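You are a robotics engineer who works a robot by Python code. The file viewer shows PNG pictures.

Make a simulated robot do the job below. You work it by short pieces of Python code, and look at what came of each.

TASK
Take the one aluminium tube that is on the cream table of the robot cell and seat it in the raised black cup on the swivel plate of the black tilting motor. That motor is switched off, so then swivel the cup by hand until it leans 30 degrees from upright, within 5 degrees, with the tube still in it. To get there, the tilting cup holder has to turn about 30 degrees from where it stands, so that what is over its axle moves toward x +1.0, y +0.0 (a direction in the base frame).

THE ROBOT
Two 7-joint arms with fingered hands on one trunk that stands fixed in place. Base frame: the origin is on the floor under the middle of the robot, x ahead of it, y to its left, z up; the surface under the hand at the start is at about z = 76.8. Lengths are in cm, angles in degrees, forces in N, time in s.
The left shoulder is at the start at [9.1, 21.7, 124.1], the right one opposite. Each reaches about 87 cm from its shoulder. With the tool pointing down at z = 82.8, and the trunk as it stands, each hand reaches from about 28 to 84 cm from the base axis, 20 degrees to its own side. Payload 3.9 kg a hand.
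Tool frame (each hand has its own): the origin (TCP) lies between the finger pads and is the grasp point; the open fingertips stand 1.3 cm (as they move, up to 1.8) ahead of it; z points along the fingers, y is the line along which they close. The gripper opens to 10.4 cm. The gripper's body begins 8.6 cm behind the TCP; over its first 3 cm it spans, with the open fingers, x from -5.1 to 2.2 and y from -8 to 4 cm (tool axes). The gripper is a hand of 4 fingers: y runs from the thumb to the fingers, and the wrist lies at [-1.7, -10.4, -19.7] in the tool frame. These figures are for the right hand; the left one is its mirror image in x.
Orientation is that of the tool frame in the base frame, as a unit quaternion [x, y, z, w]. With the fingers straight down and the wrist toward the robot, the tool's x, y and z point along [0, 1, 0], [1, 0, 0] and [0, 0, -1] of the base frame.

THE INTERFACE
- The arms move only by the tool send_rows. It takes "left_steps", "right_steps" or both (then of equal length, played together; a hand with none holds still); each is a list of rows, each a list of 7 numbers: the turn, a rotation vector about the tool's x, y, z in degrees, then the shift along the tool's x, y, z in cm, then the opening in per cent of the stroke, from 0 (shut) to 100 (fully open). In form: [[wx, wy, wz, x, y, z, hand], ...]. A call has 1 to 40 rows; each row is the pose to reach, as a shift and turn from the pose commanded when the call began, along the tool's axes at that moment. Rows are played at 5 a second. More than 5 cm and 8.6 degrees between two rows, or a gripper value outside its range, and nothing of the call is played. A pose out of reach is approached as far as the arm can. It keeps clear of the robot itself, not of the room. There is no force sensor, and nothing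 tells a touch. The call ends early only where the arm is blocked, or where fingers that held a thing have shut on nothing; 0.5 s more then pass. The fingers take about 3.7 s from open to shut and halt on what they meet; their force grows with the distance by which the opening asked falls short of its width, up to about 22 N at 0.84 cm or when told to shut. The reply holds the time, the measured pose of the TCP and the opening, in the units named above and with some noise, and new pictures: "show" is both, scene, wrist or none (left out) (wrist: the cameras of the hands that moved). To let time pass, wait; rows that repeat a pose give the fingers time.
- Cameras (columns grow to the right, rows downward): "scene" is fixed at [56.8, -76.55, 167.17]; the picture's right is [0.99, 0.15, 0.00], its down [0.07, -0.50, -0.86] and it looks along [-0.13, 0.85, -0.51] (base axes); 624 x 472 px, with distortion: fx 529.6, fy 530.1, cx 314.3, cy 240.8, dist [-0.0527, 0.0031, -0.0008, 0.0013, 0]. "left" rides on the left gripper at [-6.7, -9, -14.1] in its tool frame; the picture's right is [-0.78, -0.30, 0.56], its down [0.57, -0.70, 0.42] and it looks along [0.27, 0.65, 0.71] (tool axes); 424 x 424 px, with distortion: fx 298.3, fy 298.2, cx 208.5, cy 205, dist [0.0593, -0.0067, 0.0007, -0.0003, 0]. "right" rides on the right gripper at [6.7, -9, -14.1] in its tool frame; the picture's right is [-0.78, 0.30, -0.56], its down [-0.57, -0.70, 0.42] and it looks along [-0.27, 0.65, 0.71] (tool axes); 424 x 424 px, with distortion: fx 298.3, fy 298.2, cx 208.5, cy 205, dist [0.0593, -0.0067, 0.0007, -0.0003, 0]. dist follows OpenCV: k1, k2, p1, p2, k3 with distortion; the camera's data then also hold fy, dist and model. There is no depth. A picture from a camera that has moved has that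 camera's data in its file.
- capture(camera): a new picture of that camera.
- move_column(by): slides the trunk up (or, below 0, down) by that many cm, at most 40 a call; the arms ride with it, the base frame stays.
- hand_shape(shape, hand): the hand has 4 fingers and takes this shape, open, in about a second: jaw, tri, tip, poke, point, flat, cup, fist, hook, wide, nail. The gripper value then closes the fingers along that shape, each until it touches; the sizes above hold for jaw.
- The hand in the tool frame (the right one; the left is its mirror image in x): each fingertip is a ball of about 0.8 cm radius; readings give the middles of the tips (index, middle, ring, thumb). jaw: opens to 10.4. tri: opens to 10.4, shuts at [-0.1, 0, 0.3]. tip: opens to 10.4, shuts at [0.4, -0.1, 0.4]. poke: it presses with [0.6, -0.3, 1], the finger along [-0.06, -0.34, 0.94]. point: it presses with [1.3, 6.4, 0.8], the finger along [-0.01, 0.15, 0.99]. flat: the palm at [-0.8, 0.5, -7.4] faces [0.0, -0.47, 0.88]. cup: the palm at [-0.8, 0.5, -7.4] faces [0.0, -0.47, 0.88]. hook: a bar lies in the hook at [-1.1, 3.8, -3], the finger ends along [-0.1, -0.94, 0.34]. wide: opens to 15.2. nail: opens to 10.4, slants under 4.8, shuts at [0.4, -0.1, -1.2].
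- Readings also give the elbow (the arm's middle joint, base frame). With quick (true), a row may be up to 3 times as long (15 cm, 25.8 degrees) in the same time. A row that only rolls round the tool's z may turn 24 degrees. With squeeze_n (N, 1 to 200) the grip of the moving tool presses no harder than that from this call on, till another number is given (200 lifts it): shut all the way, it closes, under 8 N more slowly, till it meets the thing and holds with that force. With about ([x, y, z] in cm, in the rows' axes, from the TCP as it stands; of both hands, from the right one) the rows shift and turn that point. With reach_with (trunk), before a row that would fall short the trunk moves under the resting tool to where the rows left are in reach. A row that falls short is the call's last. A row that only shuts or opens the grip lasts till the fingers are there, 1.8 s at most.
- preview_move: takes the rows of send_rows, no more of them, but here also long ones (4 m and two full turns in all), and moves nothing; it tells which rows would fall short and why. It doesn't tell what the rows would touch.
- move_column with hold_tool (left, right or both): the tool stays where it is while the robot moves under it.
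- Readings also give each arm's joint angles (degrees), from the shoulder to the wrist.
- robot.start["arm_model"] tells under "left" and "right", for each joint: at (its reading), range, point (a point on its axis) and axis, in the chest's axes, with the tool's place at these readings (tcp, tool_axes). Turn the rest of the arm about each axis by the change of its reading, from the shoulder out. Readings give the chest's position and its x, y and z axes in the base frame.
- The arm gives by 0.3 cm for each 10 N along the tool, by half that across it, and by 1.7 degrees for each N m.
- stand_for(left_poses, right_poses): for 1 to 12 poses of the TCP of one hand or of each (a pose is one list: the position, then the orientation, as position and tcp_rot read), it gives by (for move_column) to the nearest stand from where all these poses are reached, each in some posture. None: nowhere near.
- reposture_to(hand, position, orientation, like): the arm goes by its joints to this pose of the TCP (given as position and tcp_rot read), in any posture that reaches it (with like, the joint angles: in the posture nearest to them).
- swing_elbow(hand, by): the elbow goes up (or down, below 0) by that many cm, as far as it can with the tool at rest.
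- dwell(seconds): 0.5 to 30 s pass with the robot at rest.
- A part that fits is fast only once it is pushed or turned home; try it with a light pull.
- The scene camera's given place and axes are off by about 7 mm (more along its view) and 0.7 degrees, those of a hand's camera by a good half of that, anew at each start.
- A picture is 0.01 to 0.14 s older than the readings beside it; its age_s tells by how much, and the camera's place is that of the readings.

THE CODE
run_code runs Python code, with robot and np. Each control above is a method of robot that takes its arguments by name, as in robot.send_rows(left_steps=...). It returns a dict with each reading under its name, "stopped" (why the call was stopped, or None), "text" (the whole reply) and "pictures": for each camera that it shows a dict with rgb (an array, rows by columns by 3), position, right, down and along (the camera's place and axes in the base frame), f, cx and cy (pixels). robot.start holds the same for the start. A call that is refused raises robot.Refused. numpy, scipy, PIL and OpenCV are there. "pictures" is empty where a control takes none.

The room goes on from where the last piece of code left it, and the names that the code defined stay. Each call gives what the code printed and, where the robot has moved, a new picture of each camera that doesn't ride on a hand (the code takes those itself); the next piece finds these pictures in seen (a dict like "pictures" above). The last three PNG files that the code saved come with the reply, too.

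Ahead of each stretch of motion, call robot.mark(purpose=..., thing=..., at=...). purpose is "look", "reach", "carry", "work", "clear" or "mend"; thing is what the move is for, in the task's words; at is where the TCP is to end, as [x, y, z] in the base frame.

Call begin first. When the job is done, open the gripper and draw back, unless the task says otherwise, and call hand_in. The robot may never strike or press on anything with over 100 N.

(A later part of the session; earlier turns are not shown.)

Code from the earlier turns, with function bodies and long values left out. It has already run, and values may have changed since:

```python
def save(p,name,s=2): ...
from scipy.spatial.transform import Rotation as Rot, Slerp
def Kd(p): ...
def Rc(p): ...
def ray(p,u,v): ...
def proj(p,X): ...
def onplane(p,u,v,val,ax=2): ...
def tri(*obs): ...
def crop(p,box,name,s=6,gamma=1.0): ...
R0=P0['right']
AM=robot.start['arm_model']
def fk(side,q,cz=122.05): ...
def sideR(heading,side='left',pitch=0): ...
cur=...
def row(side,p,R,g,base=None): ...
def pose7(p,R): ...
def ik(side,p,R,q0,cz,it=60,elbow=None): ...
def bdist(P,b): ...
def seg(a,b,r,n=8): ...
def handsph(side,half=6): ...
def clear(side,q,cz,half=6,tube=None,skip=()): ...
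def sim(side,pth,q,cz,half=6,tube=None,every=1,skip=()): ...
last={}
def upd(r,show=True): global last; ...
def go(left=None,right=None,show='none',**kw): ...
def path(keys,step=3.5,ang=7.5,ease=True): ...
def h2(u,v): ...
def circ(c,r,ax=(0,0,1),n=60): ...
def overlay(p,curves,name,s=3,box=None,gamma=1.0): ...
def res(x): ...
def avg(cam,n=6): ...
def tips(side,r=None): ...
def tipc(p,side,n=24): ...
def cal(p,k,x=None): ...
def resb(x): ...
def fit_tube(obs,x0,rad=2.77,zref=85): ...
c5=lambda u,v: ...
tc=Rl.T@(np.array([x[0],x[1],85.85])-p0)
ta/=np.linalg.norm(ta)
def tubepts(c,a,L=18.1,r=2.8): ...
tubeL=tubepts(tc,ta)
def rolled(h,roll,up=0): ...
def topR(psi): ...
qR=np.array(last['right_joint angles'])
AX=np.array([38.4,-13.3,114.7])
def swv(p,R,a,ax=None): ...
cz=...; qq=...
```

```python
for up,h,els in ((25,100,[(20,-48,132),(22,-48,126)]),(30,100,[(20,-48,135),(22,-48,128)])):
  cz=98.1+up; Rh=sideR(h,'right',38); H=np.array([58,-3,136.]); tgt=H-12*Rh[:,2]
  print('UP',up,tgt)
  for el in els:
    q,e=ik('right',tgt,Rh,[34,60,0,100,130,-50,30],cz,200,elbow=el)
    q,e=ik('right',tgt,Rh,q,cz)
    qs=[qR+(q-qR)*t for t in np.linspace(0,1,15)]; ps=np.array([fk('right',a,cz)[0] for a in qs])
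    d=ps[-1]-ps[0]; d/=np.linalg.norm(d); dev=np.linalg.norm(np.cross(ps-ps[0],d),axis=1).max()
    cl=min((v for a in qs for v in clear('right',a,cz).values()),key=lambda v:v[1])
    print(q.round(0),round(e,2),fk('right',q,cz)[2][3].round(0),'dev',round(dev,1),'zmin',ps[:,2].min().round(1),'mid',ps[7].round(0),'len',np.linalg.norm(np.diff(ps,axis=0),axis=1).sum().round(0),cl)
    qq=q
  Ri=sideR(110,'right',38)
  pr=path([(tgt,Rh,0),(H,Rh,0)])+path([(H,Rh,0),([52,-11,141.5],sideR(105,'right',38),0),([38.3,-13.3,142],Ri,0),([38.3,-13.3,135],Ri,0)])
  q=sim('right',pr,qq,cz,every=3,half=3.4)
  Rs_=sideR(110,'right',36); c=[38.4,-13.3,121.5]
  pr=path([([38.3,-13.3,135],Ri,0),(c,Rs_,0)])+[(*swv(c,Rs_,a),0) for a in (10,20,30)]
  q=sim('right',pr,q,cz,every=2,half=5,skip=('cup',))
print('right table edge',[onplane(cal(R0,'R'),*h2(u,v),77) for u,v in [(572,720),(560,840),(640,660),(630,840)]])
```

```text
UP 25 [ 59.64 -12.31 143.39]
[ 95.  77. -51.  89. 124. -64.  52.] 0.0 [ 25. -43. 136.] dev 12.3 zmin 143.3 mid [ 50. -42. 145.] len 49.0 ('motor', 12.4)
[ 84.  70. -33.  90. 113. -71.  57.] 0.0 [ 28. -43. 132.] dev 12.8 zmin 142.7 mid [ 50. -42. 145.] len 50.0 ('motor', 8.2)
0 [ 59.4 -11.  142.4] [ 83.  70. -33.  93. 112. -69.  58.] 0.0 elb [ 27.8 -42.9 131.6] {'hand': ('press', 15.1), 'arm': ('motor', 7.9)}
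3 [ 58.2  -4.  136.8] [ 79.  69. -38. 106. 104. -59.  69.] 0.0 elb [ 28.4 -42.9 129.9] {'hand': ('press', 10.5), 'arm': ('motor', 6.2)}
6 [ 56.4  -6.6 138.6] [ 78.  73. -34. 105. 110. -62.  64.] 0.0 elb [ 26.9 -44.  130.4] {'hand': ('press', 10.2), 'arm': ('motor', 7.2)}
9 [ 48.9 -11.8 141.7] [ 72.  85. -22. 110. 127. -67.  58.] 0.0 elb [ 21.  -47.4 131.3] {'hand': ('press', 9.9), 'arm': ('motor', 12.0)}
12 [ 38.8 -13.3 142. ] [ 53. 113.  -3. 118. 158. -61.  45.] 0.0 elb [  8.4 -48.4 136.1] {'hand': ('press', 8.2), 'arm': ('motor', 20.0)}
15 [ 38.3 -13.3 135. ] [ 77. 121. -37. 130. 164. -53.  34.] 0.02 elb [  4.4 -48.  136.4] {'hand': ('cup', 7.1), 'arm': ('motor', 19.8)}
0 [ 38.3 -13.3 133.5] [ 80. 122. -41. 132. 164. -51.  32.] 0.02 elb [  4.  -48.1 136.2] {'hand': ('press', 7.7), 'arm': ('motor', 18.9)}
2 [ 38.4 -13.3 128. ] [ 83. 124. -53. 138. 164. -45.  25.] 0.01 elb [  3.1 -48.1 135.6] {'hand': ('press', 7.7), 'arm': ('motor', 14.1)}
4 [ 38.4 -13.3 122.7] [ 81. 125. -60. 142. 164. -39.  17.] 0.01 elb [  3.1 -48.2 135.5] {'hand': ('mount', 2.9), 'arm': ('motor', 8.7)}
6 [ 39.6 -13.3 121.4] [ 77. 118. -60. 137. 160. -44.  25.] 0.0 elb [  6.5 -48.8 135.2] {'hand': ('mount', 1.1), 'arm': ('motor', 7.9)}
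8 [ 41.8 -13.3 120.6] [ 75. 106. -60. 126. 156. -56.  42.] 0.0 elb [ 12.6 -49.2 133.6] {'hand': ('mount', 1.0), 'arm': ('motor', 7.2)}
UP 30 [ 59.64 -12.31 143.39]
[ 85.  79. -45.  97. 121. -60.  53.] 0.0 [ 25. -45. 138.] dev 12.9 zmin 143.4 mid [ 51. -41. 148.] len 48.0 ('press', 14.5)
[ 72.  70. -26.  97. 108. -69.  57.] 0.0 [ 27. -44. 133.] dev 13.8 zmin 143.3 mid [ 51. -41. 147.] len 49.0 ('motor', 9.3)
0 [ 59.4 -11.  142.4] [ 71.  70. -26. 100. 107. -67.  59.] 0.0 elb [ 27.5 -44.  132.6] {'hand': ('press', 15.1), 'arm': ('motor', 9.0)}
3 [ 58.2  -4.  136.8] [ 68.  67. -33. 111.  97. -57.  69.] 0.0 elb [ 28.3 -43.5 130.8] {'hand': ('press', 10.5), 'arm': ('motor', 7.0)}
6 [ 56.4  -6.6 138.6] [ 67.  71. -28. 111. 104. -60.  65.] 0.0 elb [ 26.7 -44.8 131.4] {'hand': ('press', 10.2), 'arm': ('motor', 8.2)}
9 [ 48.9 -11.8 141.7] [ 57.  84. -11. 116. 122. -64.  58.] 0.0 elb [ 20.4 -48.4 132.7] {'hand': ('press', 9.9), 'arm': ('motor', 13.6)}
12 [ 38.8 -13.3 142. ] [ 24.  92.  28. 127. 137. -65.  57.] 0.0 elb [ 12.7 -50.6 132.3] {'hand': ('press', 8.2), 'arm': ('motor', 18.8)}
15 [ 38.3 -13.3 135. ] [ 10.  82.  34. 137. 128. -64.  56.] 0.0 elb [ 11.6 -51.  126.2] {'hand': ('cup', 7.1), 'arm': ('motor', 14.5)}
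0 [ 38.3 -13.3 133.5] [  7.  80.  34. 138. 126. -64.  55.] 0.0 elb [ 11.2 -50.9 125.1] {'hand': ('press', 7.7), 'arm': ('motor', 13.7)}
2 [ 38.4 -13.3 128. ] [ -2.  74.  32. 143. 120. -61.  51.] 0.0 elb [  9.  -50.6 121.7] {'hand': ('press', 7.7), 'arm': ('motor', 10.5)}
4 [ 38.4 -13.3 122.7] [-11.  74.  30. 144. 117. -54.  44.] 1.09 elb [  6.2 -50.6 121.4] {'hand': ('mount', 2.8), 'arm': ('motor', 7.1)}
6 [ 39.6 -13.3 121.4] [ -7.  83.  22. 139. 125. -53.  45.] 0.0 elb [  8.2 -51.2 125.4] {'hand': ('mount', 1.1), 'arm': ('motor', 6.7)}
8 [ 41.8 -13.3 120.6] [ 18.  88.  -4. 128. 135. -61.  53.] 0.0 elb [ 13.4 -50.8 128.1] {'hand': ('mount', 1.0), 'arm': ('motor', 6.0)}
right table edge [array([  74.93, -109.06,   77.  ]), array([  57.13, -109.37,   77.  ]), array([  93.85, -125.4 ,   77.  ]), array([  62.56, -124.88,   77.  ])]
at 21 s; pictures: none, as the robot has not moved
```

```python
cz=98.1+28; Rh=sideR(100,'right',38); H=np.array([59,-3,135.7]); tgt=H-13*Rh[:,2]
q,e=ik('right',tgt,Rh,[34,60,0,100,130,-50,30],cz,200,elbow=(22,-48,126)); q,e=ik('right',tgt,Rh,q,cz); print(q,fk('right',q,cz)[2][3],clear('right',q,cz))
robot.mark(purpose='carry',thing='aluminium tube',at=[59.,-3.,128.2])
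r=upd(robot.move_column(by=28),False); print(r['stopped'],r['left_position'],r['left_opening'])
robot.mark(purpose='reach',thing='aluminium tube',at=[float(x) for x in H])
r=upd(robot.hand_shape(shape='tri',hand='right'),False)
r=upd(robot.reposture_to(hand='right',position=[float(x) for x in tgt],orientation=pose7(tgt,Rh)[3:],like=[float(x) for x in q]))
L5=robot.capture(camera='left')['pictures']['left']; S5=robot.capture(camera='scene')['pictures']['scene']
tw=tubeL@cur['left'][1].T+cur['left'][0]
overlay(cal(L5,'L'),[tw],'o1.png',2)
```

```text
[ 77.47  67.99 -27.72  90.68 109.16 -71.83  55.35] [ 28.44 -42.88 132.46] {'hand': ('press', 15.8), 'arm': ('motor', 8.5)}
None [64.94, 28.98, 128.16] 4.59
time_s: 27.7
left_position: [64.98, 28.92, 128.17]
left_tcp_rot: [0.521, 0.478, -0.52, 0.479]
left_opening: 4.61
left_shape: jaw
left_fingertips: [[-0.93, 3.0, 0.44], [1.13, 2.97, 0.33], [3.17, 3.15, 0.03], [0.05, -3.79, 0.25]]
left_joint angles: [34.2, 60.3, 0.2, 80.2, 131.4, -60.9, 32.2]
left_elbow: [22.52, 45.87, 117.12]
right_position: [60.78, -12.96, 143.62]
right_tcp_rot: [0.576, 0.69, 0.281, -0.337]
right_opening: 10.38
right_shape: tri
right_fingertips: [[1.27, 5.89, 0.29], [-1.09, 6.04, 0.31], [-2.99, -0.67, -5.39], [-0.04, -6.05, 0.05]]
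right_joint angles: [-44.4, 145.2, 69.2, 71.4, 161.7, -56.0, 27.6]
right_elbow: [20.12, -38.34, 146.03]
trunk travel left (down, up): [-71.3, 22.7]
chest position: [0.09, 0.04, 126.06]
chest axes: [[1.0, -0.0001, -0.0004], [0.0001, 1.0, -0.0001], [0.0004, 0.0001, 1.0]]
at 28 s; pictures: scene, o1.png
```

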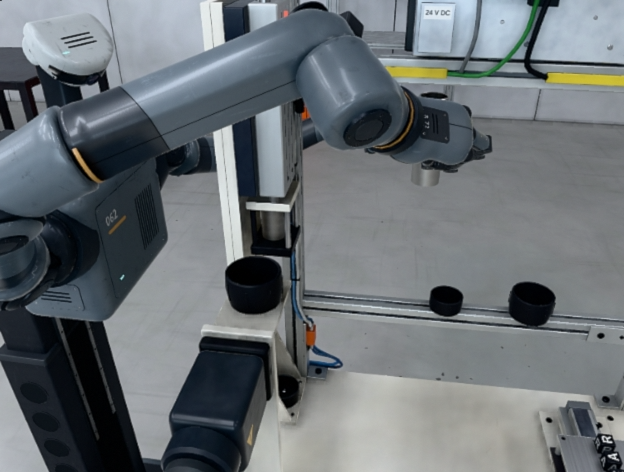

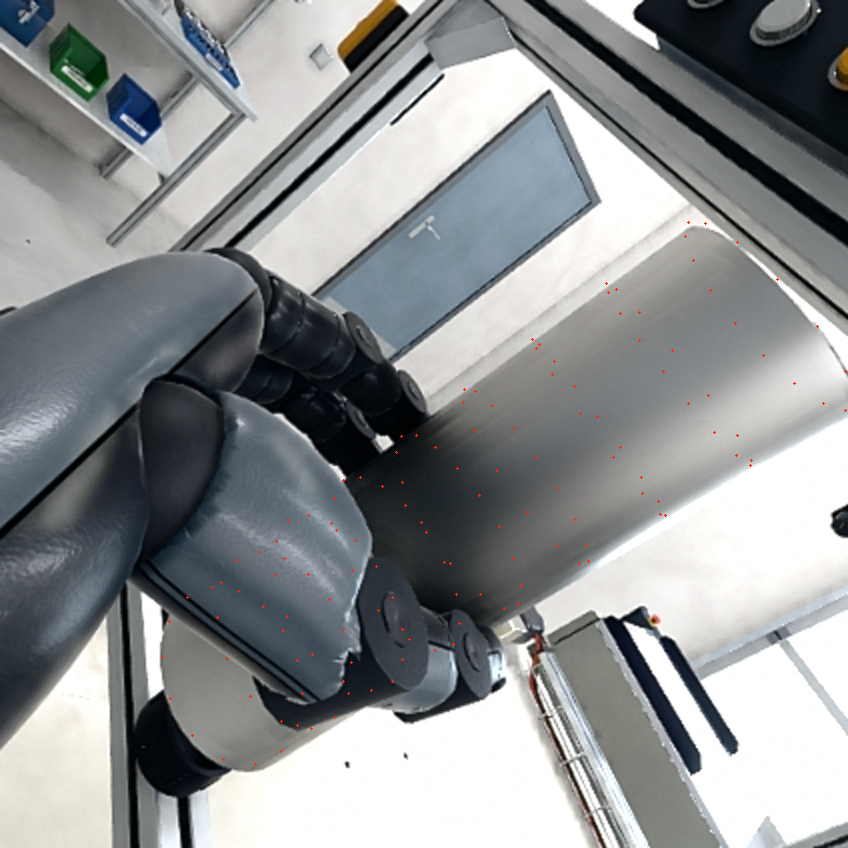

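```python
Lc=cal(L5,'L'); print('beam inner bottom',[onplane(Lc,*h2(*a),11,1) for a in [(530,62),(846,338)]])
def ik(side,p,R,q0,cz,it=60,elbow=None):
    q=np.array(q0,float); rng=np.array(AM[side]['range'])
    def err(q):
        pp,RR,pts=fk(side,q,cz); e=np.r_[np.array(p)-pp,20*Rot.from_matrix(R@RR.T).as_rotvec()]
        if elbow is not None: e=np.r_[e,0.03*(np.array(elbow)-pts[3])]
        return e
    for _ in range(it):
        e=err(q)
        J=np.array([(e-err(q+0.1*np.eye(7)[i]))/0.1 for i in range(7)]).T
        for _ in range(3):
            dq=np.linalg.solve(J.T@J+1e-5*np.eye(7),J.T@e)
            bad=((q<=rng[:,0]+1e-6)&(dq<0))|((q>=rng[:,1]-1e-6)&(dq>0))
            if not bad.any():break
            J[:,bad]=0
        dq*=min(1,10/max(1e-9,abs(dq).max()))
        q=np.clip(q+dq,rng[:,0],rng[:,1])
        if abs(dq).max()<0.02:break
    return q,np.linalg.norm(err(q)[:6])
cz=126.06
for H,h,pt in (([59,-3,135.7],100,38),([56,-4.5,135.],95,38),([55,-4.5,134],92,40)):
  H=np.array(H);Rh=sideR(h,'right',pt);Ri=sideR(105,'right',pt); print(H)
  pr=path([(*cur['right'],100),(H,Rh,100)])+path([(H,Rh,0),([51,-11,141.5],sideR(h+3,'right',pt),0),([38.4,-13.5,142],Ri,0),([38.4,-13.5,135],Ri,0)])
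  q=sim('right',pr,last['right_joint angles'],cz,every=2,half=4)
  print(robot.preview_move(right_steps=[row('right',*k) for k in pr])['text'])
```

```text
beam inner bottom [array([103.85,  11.  , 145.03]), array([ 70.  ,  11.  , 144.98])]
[ 59.   -3.  135.7]
0 [ 60.6 -11.9 142.8] [-44. 145.  69.  74. 161. -53.  28.] 0.0 elb [ 20.2 -38.3 145.8] {'hand': ('press', 16.1), 'arm': ('motor', 21.0)}
2 [ 59.9  -7.8 139.5] [-43. 145.  66.  84. 161. -44.  31.] 0.0 elb [ 20.  -38.2 146.1] {'hand': ('press', 13.3), 'arm': ('motor', 21.1)}
4 [ 59.2  -3.9 136.4] [-43. 147.  66.  91. 159. -36.  35.] 0.0 elb [ 20.4 -37.5 146.3] {'hand': ('press', 10.9), 'arm': ('press', 17.6)}
6 [ 58.3  -4.2 136.7] [-43. 145.  67.  93. 156. -37.  37.] 0.0 elb [ 20.  -38.4 145.9] {'hand': ('press', 10.6), 'arm': ('press', 17.7)}
8 [ 54.8  -8.5 140. ] [-38. 136.  67.  96. 156. -44.  36.] 0.0 elb [ 16.8 -41.5 145.1] {'hand': ('press', 9.6), 'arm': ('press', 21.2)}
10 [ 49.  -11.6 141.6] [-31. 124.  67. 105. 152. -50.  41.] 0.0 elb [ 12.7 -45.2 142.8] {'hand': ('press', 9.6), 'arm': ('motor', 22.7)}
12 [ 42.3 -12.9 141.9] [-24. 111.  68. 117. 147. -55.  49.] 0.0 elb [  9.1 -48.4 138.5] {'hand': ('press', 8.4), 'arm': ('motor', 22.8)}
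14 [ 38.4 -13.5 139.1] [-23. 101.  69. 128. 143. -57.  53.] 0.0 elb [  7.  -50.2 134.1] {'hand': ('press', 8.5), 'arm': ('motor', 21.5)}
16 [ 38.4 -13.5 135. ] [-26.  97.  67. 134. 139. -53.  52.] 0.0 elb [  6.1 -50.7 132.2] {'hand': ('cup', 7.1), 'arm': ('motor', 18.9)}
every row is in reach
right fingertips at the last pose, as now bent (base frame): [[43.9, -11.1, 135.8], [44.3, -12.3, 134.0], [39.3, -19.6, 136.0], [32.6, -15.0, 135.0]]
[ 56.   -4.5 135. ]
0 [ 60.3 -12.  142.7] [-43. 144.  68.  76. 161. -53.  29.] 0.0 elb [ 19.8 -38.7 145.8] {'hand': ('press', 15.9), 'arm': ('motor', 21.2)}
2 [ 58.3  -8.5 139.1] [-38. 141.  63.  91. 157. -41.  36.] 0.0 elb [ 18.  -39.7 146.1] {'hand': ('press', 12.2), 'arm': ('press', 21.1)}
4 [ 56.4  -5.2 135.7] [-32. 141.  57. 103. 153. -30.  45.] 0.0 elb [ 16.9 -39.5 146.9] {'hand': ('press', 9.0), 'arm': ('press', 17.0)}
6 [ 55.6  -5.5 136.1] [-30. 140.  55. 105. 152. -30.  46.] 0.0 elb [ 16.2 -40.  146.9] {'hand': ('press', 8.3), 'arm': ('press', 17.1)}
8 [ 53.2  -9.3 140.2] [-26. 133.  56. 104. 152. -40.  45.] 0.0 elb [ 13.9 -42.5 145.6] {'hand': ('press', 8.8), 'arm': ('press', 20.8)}
10 [ 47.9 -11.9 141.7] [-18. 121.  56. 111. 149. -48.  47.] 0.0 elb [ 10.9 -46.  142.4] {'hand': ('press', 9.5), 'arm': ('motor', 22.5)}
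12 [ 41.6 -13.1 141.9] [-12. 109.  58. 120. 145. -56.  53.] 0.0 elb [  8.8 -48.9 137.5] {'hand': ('press', 8.5), 'arm': ('motor', 22.4)}
14 [ 38.4 -13.5 138.8] [-12.  99.  59. 129. 141. -58.  55.] 0.0 elb [  7.7 -50.5 133. ] {'hand': ('press', 8.5), 'arm': ('motor', 20.6)}
16 [ 38.4 -13.5 135. ] [-15.  95.  58. 135. 137. -55.  54.] 0.0 elb [  7.  -51.  130.8] {'hand': ('cup', 7.1), 'arm': ('motor', 18.3)}
every row is in reach
right fingertips at the last pose, as now bent (base frame): [[43.9, -11.1, 135.8], [44.3, -12.3, 134.0], [39.3, -19.6, 136.0], [32.6, -15.0, 135.0]]
[ 55.   -4.5 134. ]
0 [ 60.2 -12.  142.6] [-43. 144.  68.  77. 160. -52.  30.] 0.0 elb [ 19.6 -38.8 145.9] {'hand': ('press', 15.8), 'arm': ('motor', 21.3)}
2 [ 57.8  -8.5 138.6] [-35. 140.  60.  95. 154. -39.  40.] 0.0 elb [ 17.2 -40.  146.4] {'hand': ('press', 11.7), 'arm': ('press', 20.4)}
4 [ 55.5  -5.2 134.8] [-26. 141.  51. 109. 147. -27.  53.] 0.0 elb [ 15.6 -39.5 147.7] {'hand': ('press', 8.0), 'arm': ('press', 15.9)}
6 [ 54.8  -5.5 135.3] [-23. 140.  49. 111. 146. -27.  55.] 0.0 elb [ 14.8 -39.8 147.8] {'hand': ('press', 7.5), 'arm': ('press', 15.9)}
8 [ 53.1  -9.1 139.8] [-20. 133.  51. 108. 147. -38.  51.] 0.0 elb [ 13.  -42.2 146.2] {'hand': ('press', 8.4), 'arm': ('press', 19.7)}
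10 [ 48.  -11.9 141.7] [-13. 122.  52. 112. 146. -48.  51.] 0.0 elb [ 10.5 -45.7 142.8] {'hand': ('press', 9.3), 'arm': ('motor', 22.4)}
12 [ 41.7 -13.1 141.9] [ -7. 110.  54. 120. 143. -56.  54.] 0.0 elb [  8.9 -48.8 137.8] {'hand': ('press', 8.5), 'arm': ('motor', 22.2)}
14 [ 38.4 -13.5 138.9] [ -7.  99.  55. 129. 139. -59.  56.] 0.0 elb [  8.2 -50.5 133. ] {'hand': ('press', 8.5), 'arm': ('motor', 20.8)}
16 [ 38.4 -13.5 135. ] [-10.  95.  54. 135. 135. -57.  56.] 0.0 elb [  7.7 -51.  130.6] {'hand': ('cup', 7.1), 'arm': ('motor', 18.3)}
every row is in reach
right fingertips at the last pose, as now bent (base frame): [[43.9, -11.0, 135.8], [44.3, -12.4, 134.0], [39.3, -19.6, 136.2], [32.6, -15.0, 135.0]]
at 28 s; pictures: scene
```

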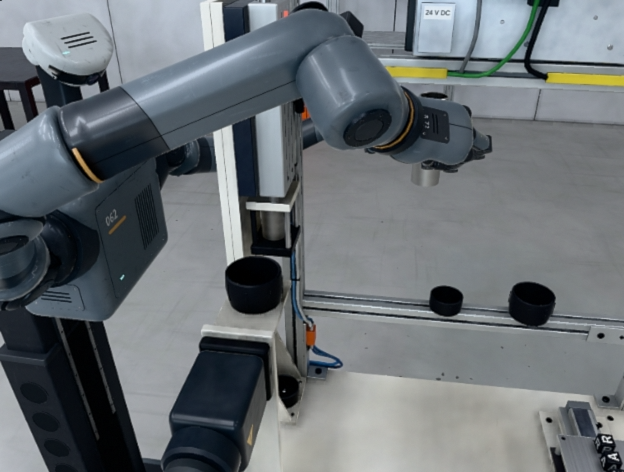

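```python
H=np.array([57,-4,135.5]); Rh=sideR(97,'right',38); Rlh=sideR(-108)
gp=tc+ta*(9.0-2.8)
PL=H-Rlh@gp; HR=H-0.35*Rh[:,2]; print(PL,HR)
pl=path([(*cur['left'],0),(PL,Rlh,0)],step=3.2)
pr=path([(*cur['right'],100),(HR,Rh,100)],step=1.05)
print(len(pl),len(pr))
sim('left',pl,last['left_joint angles'],cz,every=3,half=3.4,tube=tubeL)
n=max(len(pl),len(pr)); pl+= [pl[-1]]*(n-len(pl)); pr+=[pr[-1]]*(n-len(pr))
pv=robot.preview_move(left_steps=[row('left',*k) for k in pl],right_steps=[row('right',*k) for k in pr]); print(pv['text'])
if 'every row' in pv['text']:
    robot.mark(purpose='carry',thing='aluminium tube',at=[float(x) for x in PL])
    r=go(left=pl,right=pr)
L6=robot.capture(camera='left')['pictures']['left']; R6=robot.capture(camera='right')['pictures']['right']
tw=tubeL@cur['left'][1].T+cur['left'][0]
overlay(cal(L6,'L'),[tw]+tipc(L6,'right'),'o1.png',2,gamma=0.7); overlay(cal(R6,'R'),[tw]+tipc(R6,'left'),'o2.png',2,gamma=0.7)
```

```text
[ 57.45  -4.11 128.02] [ 57.03  -4.27 135.72]
12 14
0 [ 64.6  27.4 128.2] [ 34.  60.  -0.  83. 131. -59.  33.] 0.0 elb [ 22.3  45.7 116.9] {'hand': ('beam', 17.6), 'arm': ('col', 20.3), 'tube': ('beam', 10.9)}
3 [ 62.6  18.3 128.1] [ 33.  59.  -6.  96. 129. -49.  39.] 0.0 elb [ 22.3  45.4 116.1] {'hand': ('beam', 13.9), 'arm': ('col', 20.4), 'tube': ('beam', 5.5)}
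6 [ 60.4   9.  128.1] [ 36.  57. -15. 105. 123. -40.  45.] 0.0 elb [ 23.9  44.3 116.1] {'hand': ('beam', 11.2), 'arm': ('post', 14.9), 'tube': ('beam', 5.6)}
9 [ 58.3  -0.4 128. ] [ 45.  54. -28. 111. 115. -30.  54.] 0.0 elb [ 27.   42.3 117. ] {'hand': ('beam', 6.6), 'arm': ('post', 8.0), 'tube': ('beam', 9.4)}
11 [ 57.4  -4.1 128. ] [ 49.  53. -33. 111. 111. -26.  58.] 0.0 elb [ 28.6  41.  117.6] {'hand': ('beam', 6.5), 'arm': ('post', 5.6), 'tube': ('press', 11.3)}
every row is in reach
left fingertips at the last pose, as now bent (base frame): [[59.9, -5.4, 128.9], [60.0, -5.5, 126.9], [60.2, -5.1, 124.8], [53.6, -3.3, 128.0]]
right fingertips at the last pose, as now bent (base frame): [[62.8, -2.7, 136.6], [63.1, -4.0, 134.7], [57.1, -10.5, 136.8], [51.1, -5.0, 135.7]]
time_s: 31.0
left_position: [57.19, -4.08, 128.06]
left_tcp_rot: [0.573, 0.417, -0.571, 0.415]
left_opening: 4.61
left_shape: jaw
left_fingertips: [[-0.93, 3.0, 0.44], [1.13, 2.97, 0.33], [3.12, 3.0, -0.01], [0.05, -3.79, 0.25]]
left_joint angles: [47.8, 52.4, -32.6, 112.1, 109.9, -26.6, 58.6]
left_elbow: [28.41, 40.96, 117.35]
right_position: [57.01, -4.45, 135.76]
right_tcp_rot: [0.596, 0.672, 0.292, -0.328]
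right_opening: 10.38
right_shape: tri
right_fingertips: [[1.27, 5.89, 0.29], [-1.09, 6.04, 0.31], [-2.99, -0.67, -5.39], [-0.04, -6.05, 0.05]]
right_joint angles: [-43.1, 139.9, 68.6, 102.2, 143.4, -31.7, 49.6]
right_elbow: [18.67, -40.24, 145.21]
left joints allow a turn about the tool's z of: [130.0, -140.0]
right joints allow a turn about the tool's z of: [40.0, -30.0]
trunk travel left (down, up): [-71.3, 22.7]
chest position: [-0.04, 0.04, 126.14]
chest axes: [[1.0, 0.0001, -0.0005], [-0.0001, 1.0, 0.0002], [0.0005, -0.0002, 1.0]]
at 31 s; pictures: scene, o1.png, o2.png
```

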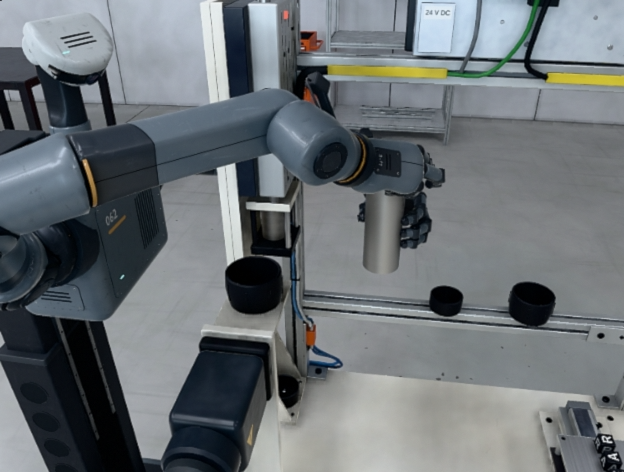

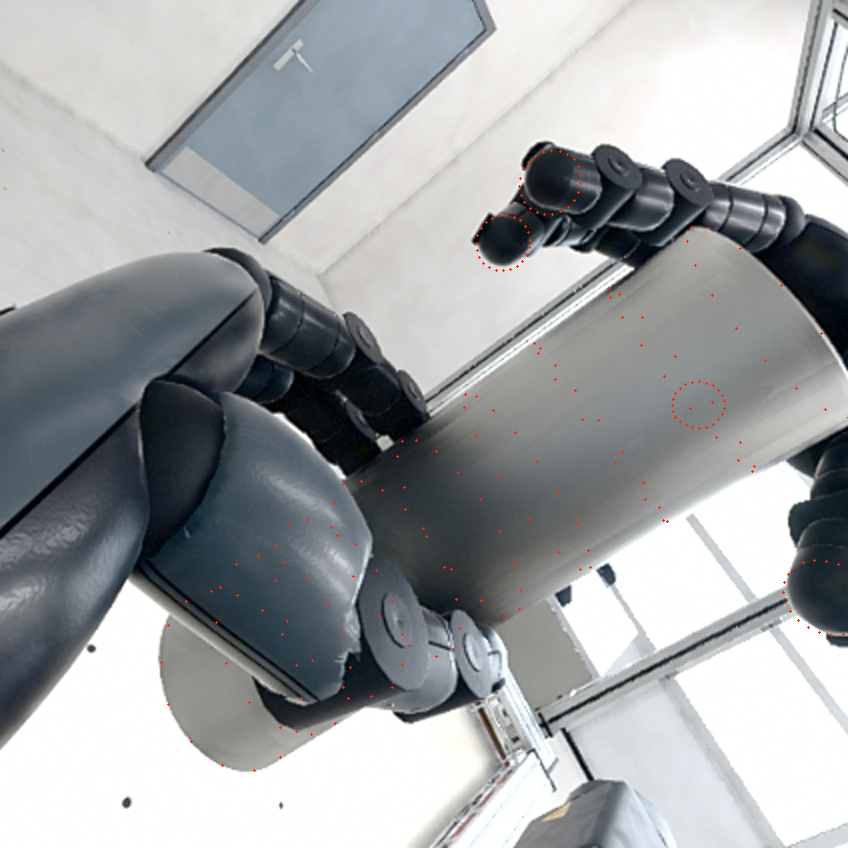

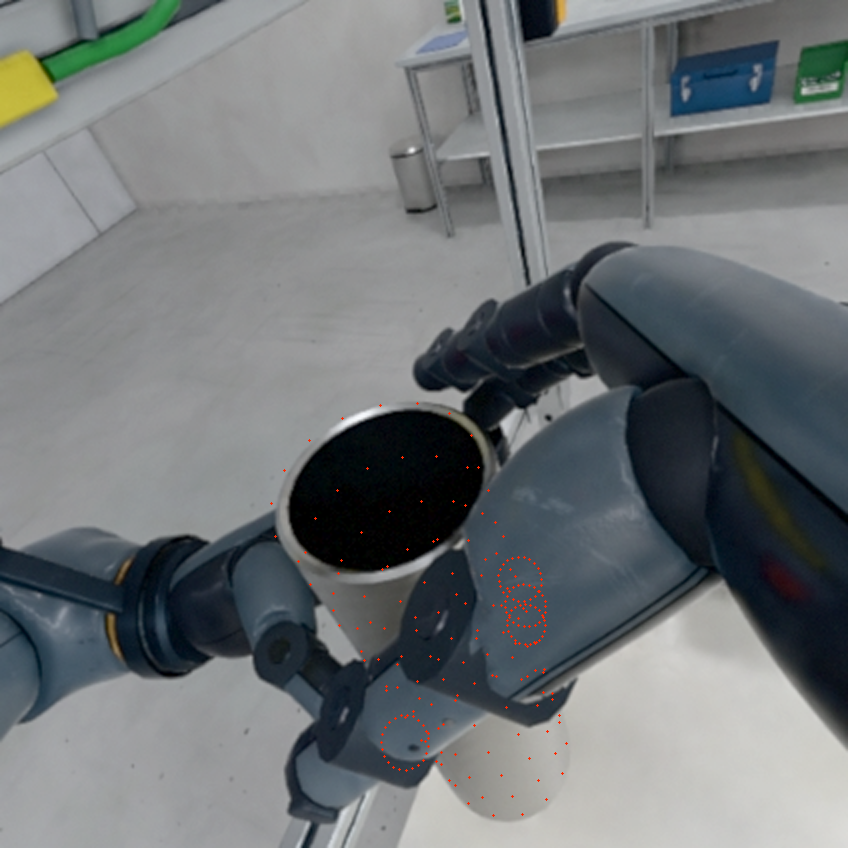

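```python
robot.mark(purpose='reach',thing='aluminium tube',at=[57.,-4.2,135.6])
r=upd(robot.send_rows(right_steps=[[0,0,0,0,0,0.3,0]]*2))
L7=robot.capture(camera='left')['pictures']['left']; R7=robot.capture(camera='right')['pictures']['right']
tw=tubeL@cur['left'][1].T+cur['left'][0]
overlay(cal(L7,'L'),[tw]+tipc(L7,'right'),'o1.png',2,gamma=0.7); overlay(cal(R7,'R'),[tw],'o2.png',2,gamma=0.7)
print(tips('right'),cur['left'][1]@tc+cur['left'][0])
```

```text
time_s: 31.9
left_position: [57.14, -4.08, 128.08]
left_tcp_rot: [0.573, 0.417, -0.571, 0.415]
left_opening: 4.61
left_shape: jaw
left_fingertips: [[-0.93, 3.0, 0.44], [1.13, 2.97, 0.33], [3.2, 3.06, -0.09], [0.05, -3.79, 0.25]]
left_joint angles: [47.8, 52.5, -32.6, 112.1, 109.8, -26.5, 58.7]
left_elbow: [28.42, 40.95, 117.06]
right_position: [57.11, -4.12, 135.38]
right_tcp_rot: [0.597, 0.672, 0.292, -0.328]
right_opening: 7.96
right_shape: tri
right_fingertips: [[1.11, 4.85, 0.36], [-1.01, 4.76, 0.45], [-2.99, -0.67, -5.39], [-0.03, -4.89, 0.29]]
right_joint angles: [-45.1, 139.6, 70.6, 102.6, 141.1, -31.5, 51.1]
right_elbow: [18.88, -40.52, 144.93]
right joints allow a turn about the tool's z of: [40.0, -30.0]
trunk travel left (down, up): [-71.3, 22.7]
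chest position: [-0.02, -0.02, 126.08]
chest axes: [[1.0, 0.0, -0.0004], [0.0, 1.0, 0.0], [0.0004, 0.0, 1.0]]
[[ 61.81  -2.59 136.04]
 [ 61.87  -3.83 134.31]
 [ 57.16 -10.25 136.33]
 [ 52.23  -4.49 135.17]] [ 56.65  -4.05 129.36]
at 33 s; pictures: scene, o1.png, o2.png
```

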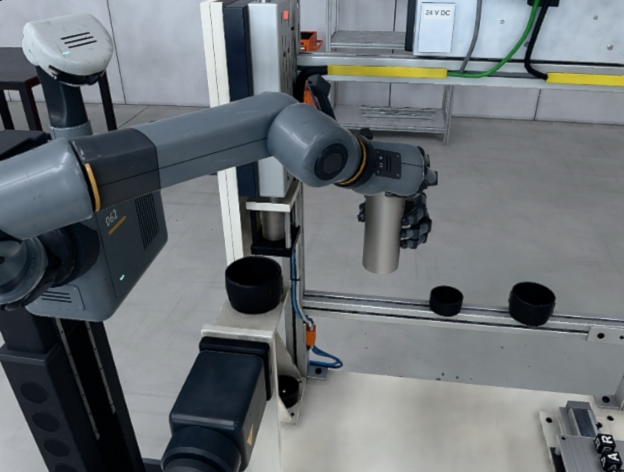

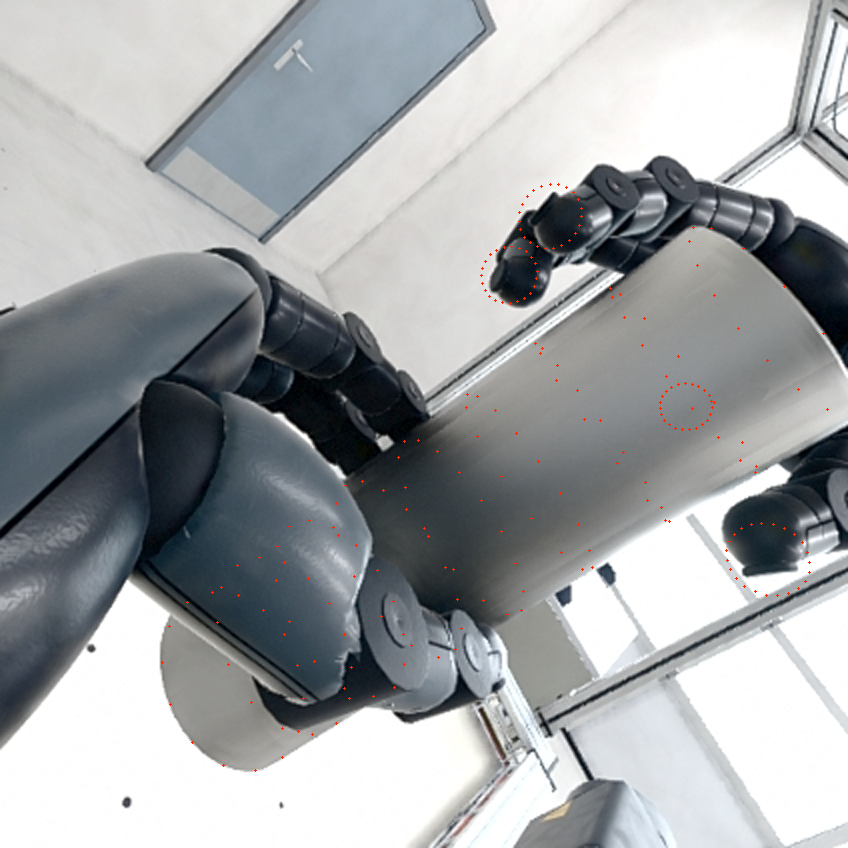

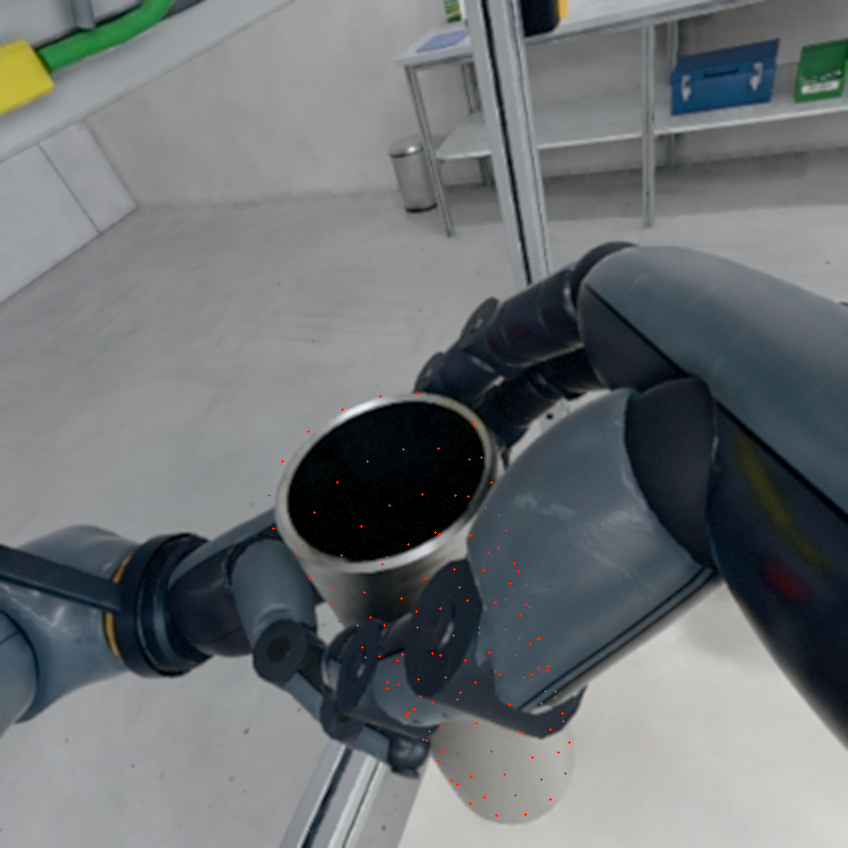

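```python
r=robot.capture(camera='left'); print(r['text']); L7=r['pictures']['left']; R7=robot.capture(camera='right')['pictures']['right']
overlay(cal(L7,'L'),[tw],'o1.png',2,gamma=0.7); overlay(cal(R7,'R'),[tw],'o2.png',2,gamma=0.7)
```

```text
taken
at 33 s; pictures: o1.png, o2.png
```

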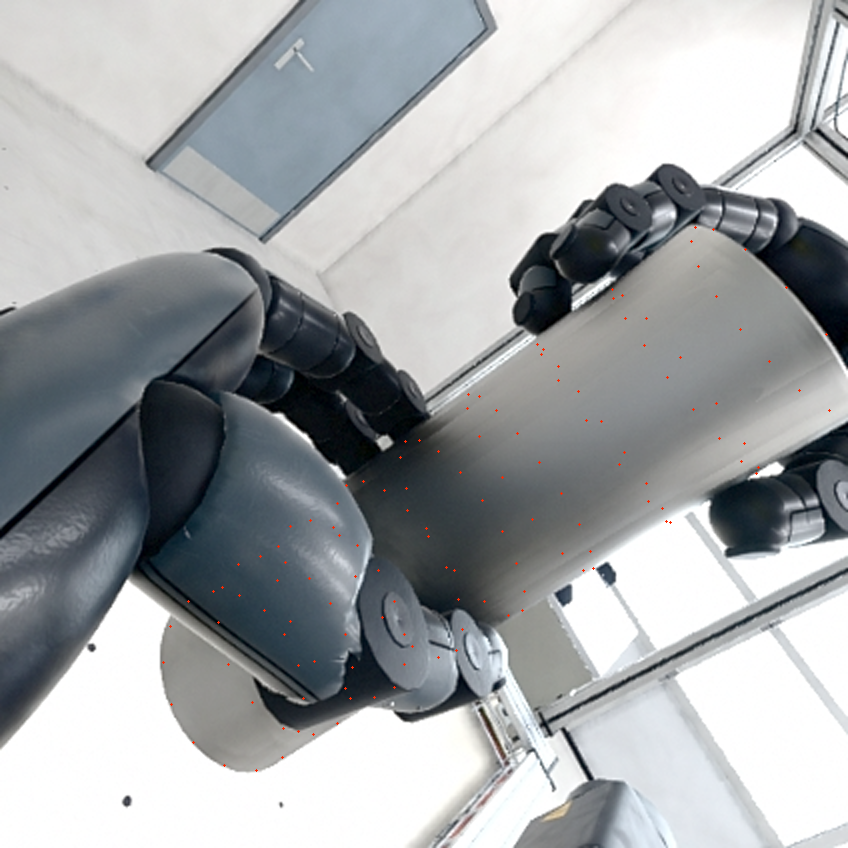

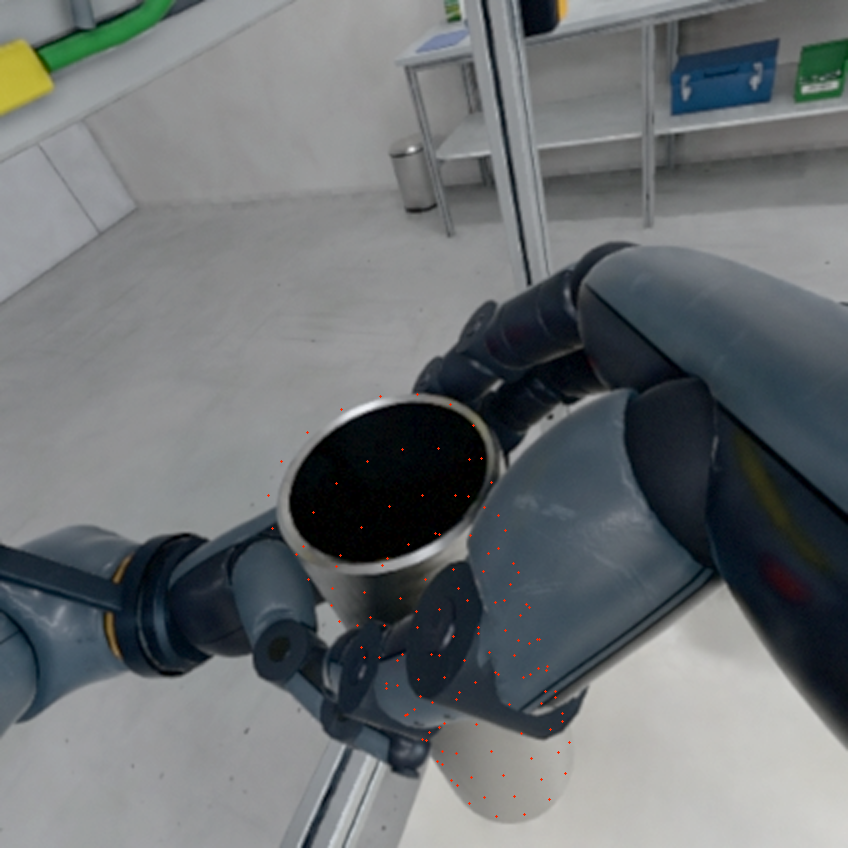

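```python
r=upd(robot.send_rows(right_steps=[[0,0,0,0,0,0,0]]))
L7=robot.capture(camera='left')['pictures']['left']; R7=robot.capture(camera='right')['pictures']['right']
tw=tubeL@cur['left'][1].T+cur['left'][0]
overlay(cal(L7,'L'),[tw]+tipc(L7,'right'),'o1.png',2,gamma=0.7); overlay(cal(R7,'R'),[tw],'o2.png',2,gamma=0.7)
c=cur['left'][1]@tc+cur['left'][0]; print(tips('right')-c)
```

```text
time_s: 33.7
left_position: [57.16, -4.07, 128.05]
left_tcp_rot: [0.573, 0.417, -0.571, 0.415]
left_opening: 4.62
left_shape: jaw
left_fingertips: [[-0.83, 2.99, 0.37], [1.13, 2.97, 0.33], [3.2, 3.06, -0.09], [0.03, -3.73, 0.33]]
left_joint angles: [47.8, 52.5, -32.6, 112.1, 109.8, -26.6, 58.7]
left_elbow: [28.42, 40.95, 117.06]
right_position: [57.12, -4.1, 135.36]
right_tcp_rot: [0.596, 0.672, 0.291, -0.328]
right_opening: 4.92
right_shape: tri
right_fingertips: [[0.84, 2.82, 0.48], [-1.11, 3.08, 0.23], [-2.99, -0.72, -5.54], [-0.05, -3.72, 0.32]]
right_joint angles: [-45.1, 139.7, 70.6, 102.6, 141.1, -31.5, 51.0]
right_elbow: [18.88, -40.52, 144.93]
right joints allow a turn about the tool's z of: [40.0, -30.0]
trunk travel left (down, up): [-71.3, 22.7]
chest position: [-0.01, -0.02, 126.08]
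chest axes: [[1.0, 0.0, -0.0005], [0.0, 1.0, 0.0], [0.0005, 0.0, 1.0]]
[[ 3.14  1.17  6.4 ]
 [ 3.57 -0.19  5.01]
 [ 0.48 -6.31  7.08]
 [-3.27 -0.28  5.79]]
at 34 s; pictures: scene, o1.png, o2.png
```

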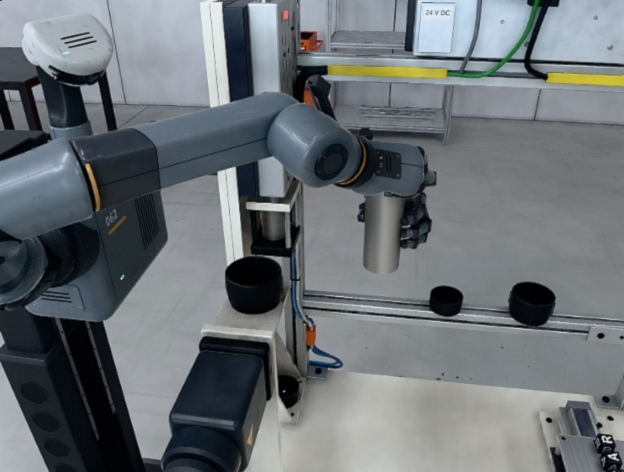

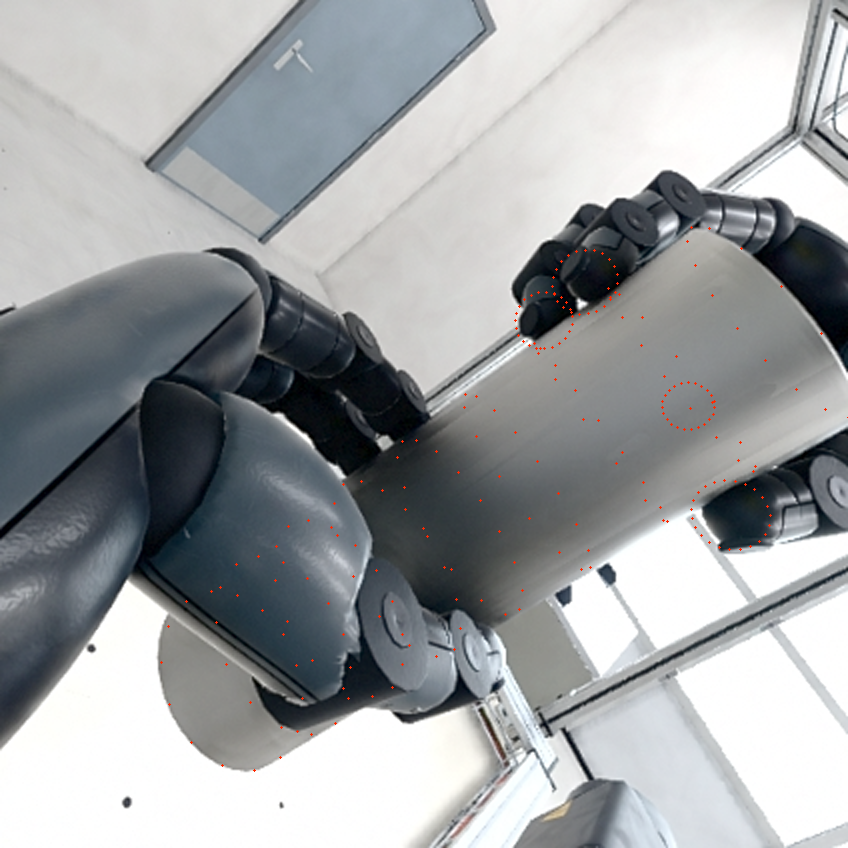

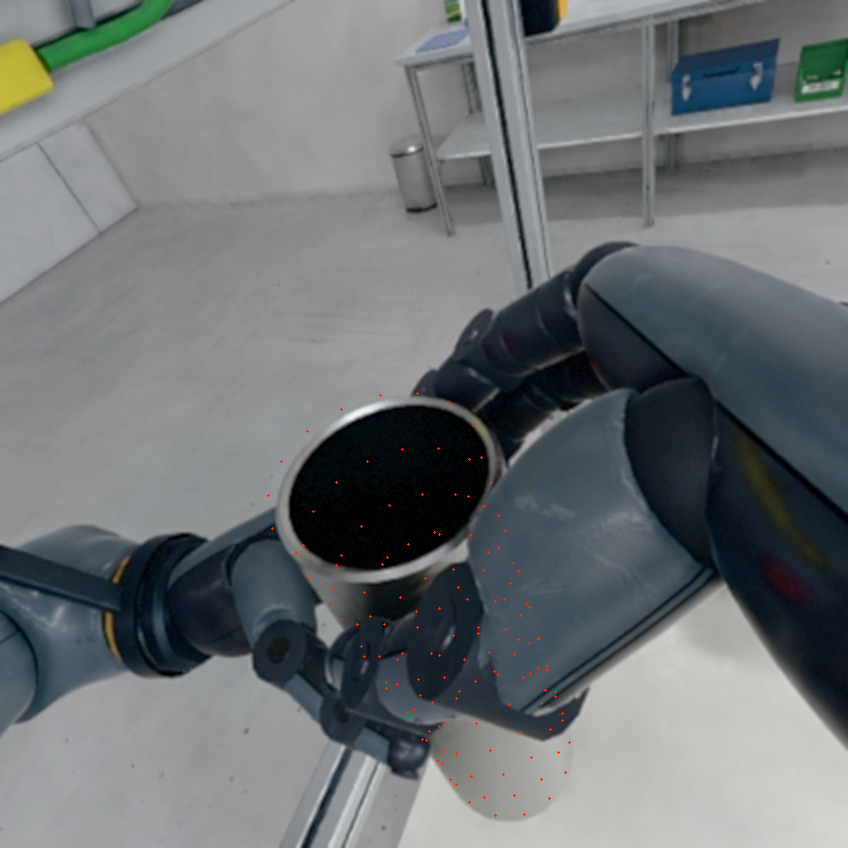

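```python
back=cur['left'][0]-13*cur['left'][1][:,2]
robot.mark(purpose='clear',thing='aluminium tube',at=[float(x) for x in back])
pl=[(*cur['left'],85)]+path([(*cur['left'],85),(back,cur['left'][1],100)],step=3)
r=go(left=pl)
L8=robot.capture(camera='left')['pictures']['left']; R8=robot.capture(camera='right')['pictures']['right']; S8=robot.capture(camera='scene')['pictures']['scene']
overlay(cal(L8,'L'),[tw],'o1.png',2,gamma=0.8); overlay(cal(R8,'R'),[tw],'o2.png',2,gamma=0.8); overlay(cal(S8,'S'),[tw],'o3.png',6,(320,140,460,290),0.8)
```

```text
time_s: 36.6
left_position: [61.3, 8.49, 128.11]
left_tcp_rot: [0.573, 0.417, -0.571, 0.415]
left_opening: 9.89
left_shape: jaw
left_fingertips: [[-1.24, 5.47, 0.45], [1.11, 5.99, 0.45], [3.45, 6.0, 0.2], [0.05, -6.18, 0.07]]
left_joint angles: [40.4, 52.4, -14.6, 98.1, 125.4, -48.1, 41.0]
left_elbow: [26.33, 42.39, 115.65]
right_position: [57.07, -4.19, 135.4]
right_tcp_rot: [0.596, 0.672, 0.292, -0.328]
right_opening: 4.52
right_shape: tri
right_fingertips: [[0.84, 2.82, 0.48], [-1.11, 2.84, 0.41], [-2.97, -0.49, -6.35], [-0.03, -3.82, 0.26]]
right_joint angles: [-45.0, 139.7, 70.5, 102.7, 141.1, -31.4, 51.2]
right_elbow: [18.88, -40.52, 144.93]
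left joints allow a turn about the tool's z of: [110.0, -110.0]
trunk travel left (down, up): [-71.3, 22.7]
chest position: [-0.01, -0.03, 126.03]
chest axes: [[1.0, 0.0, -0.0005], [0.0, 1.0, 0.0001], [0.0005, -0.0001, 1.0]]
at 37 s; pictures: scene, o1.png, o2.png, o3.png
```

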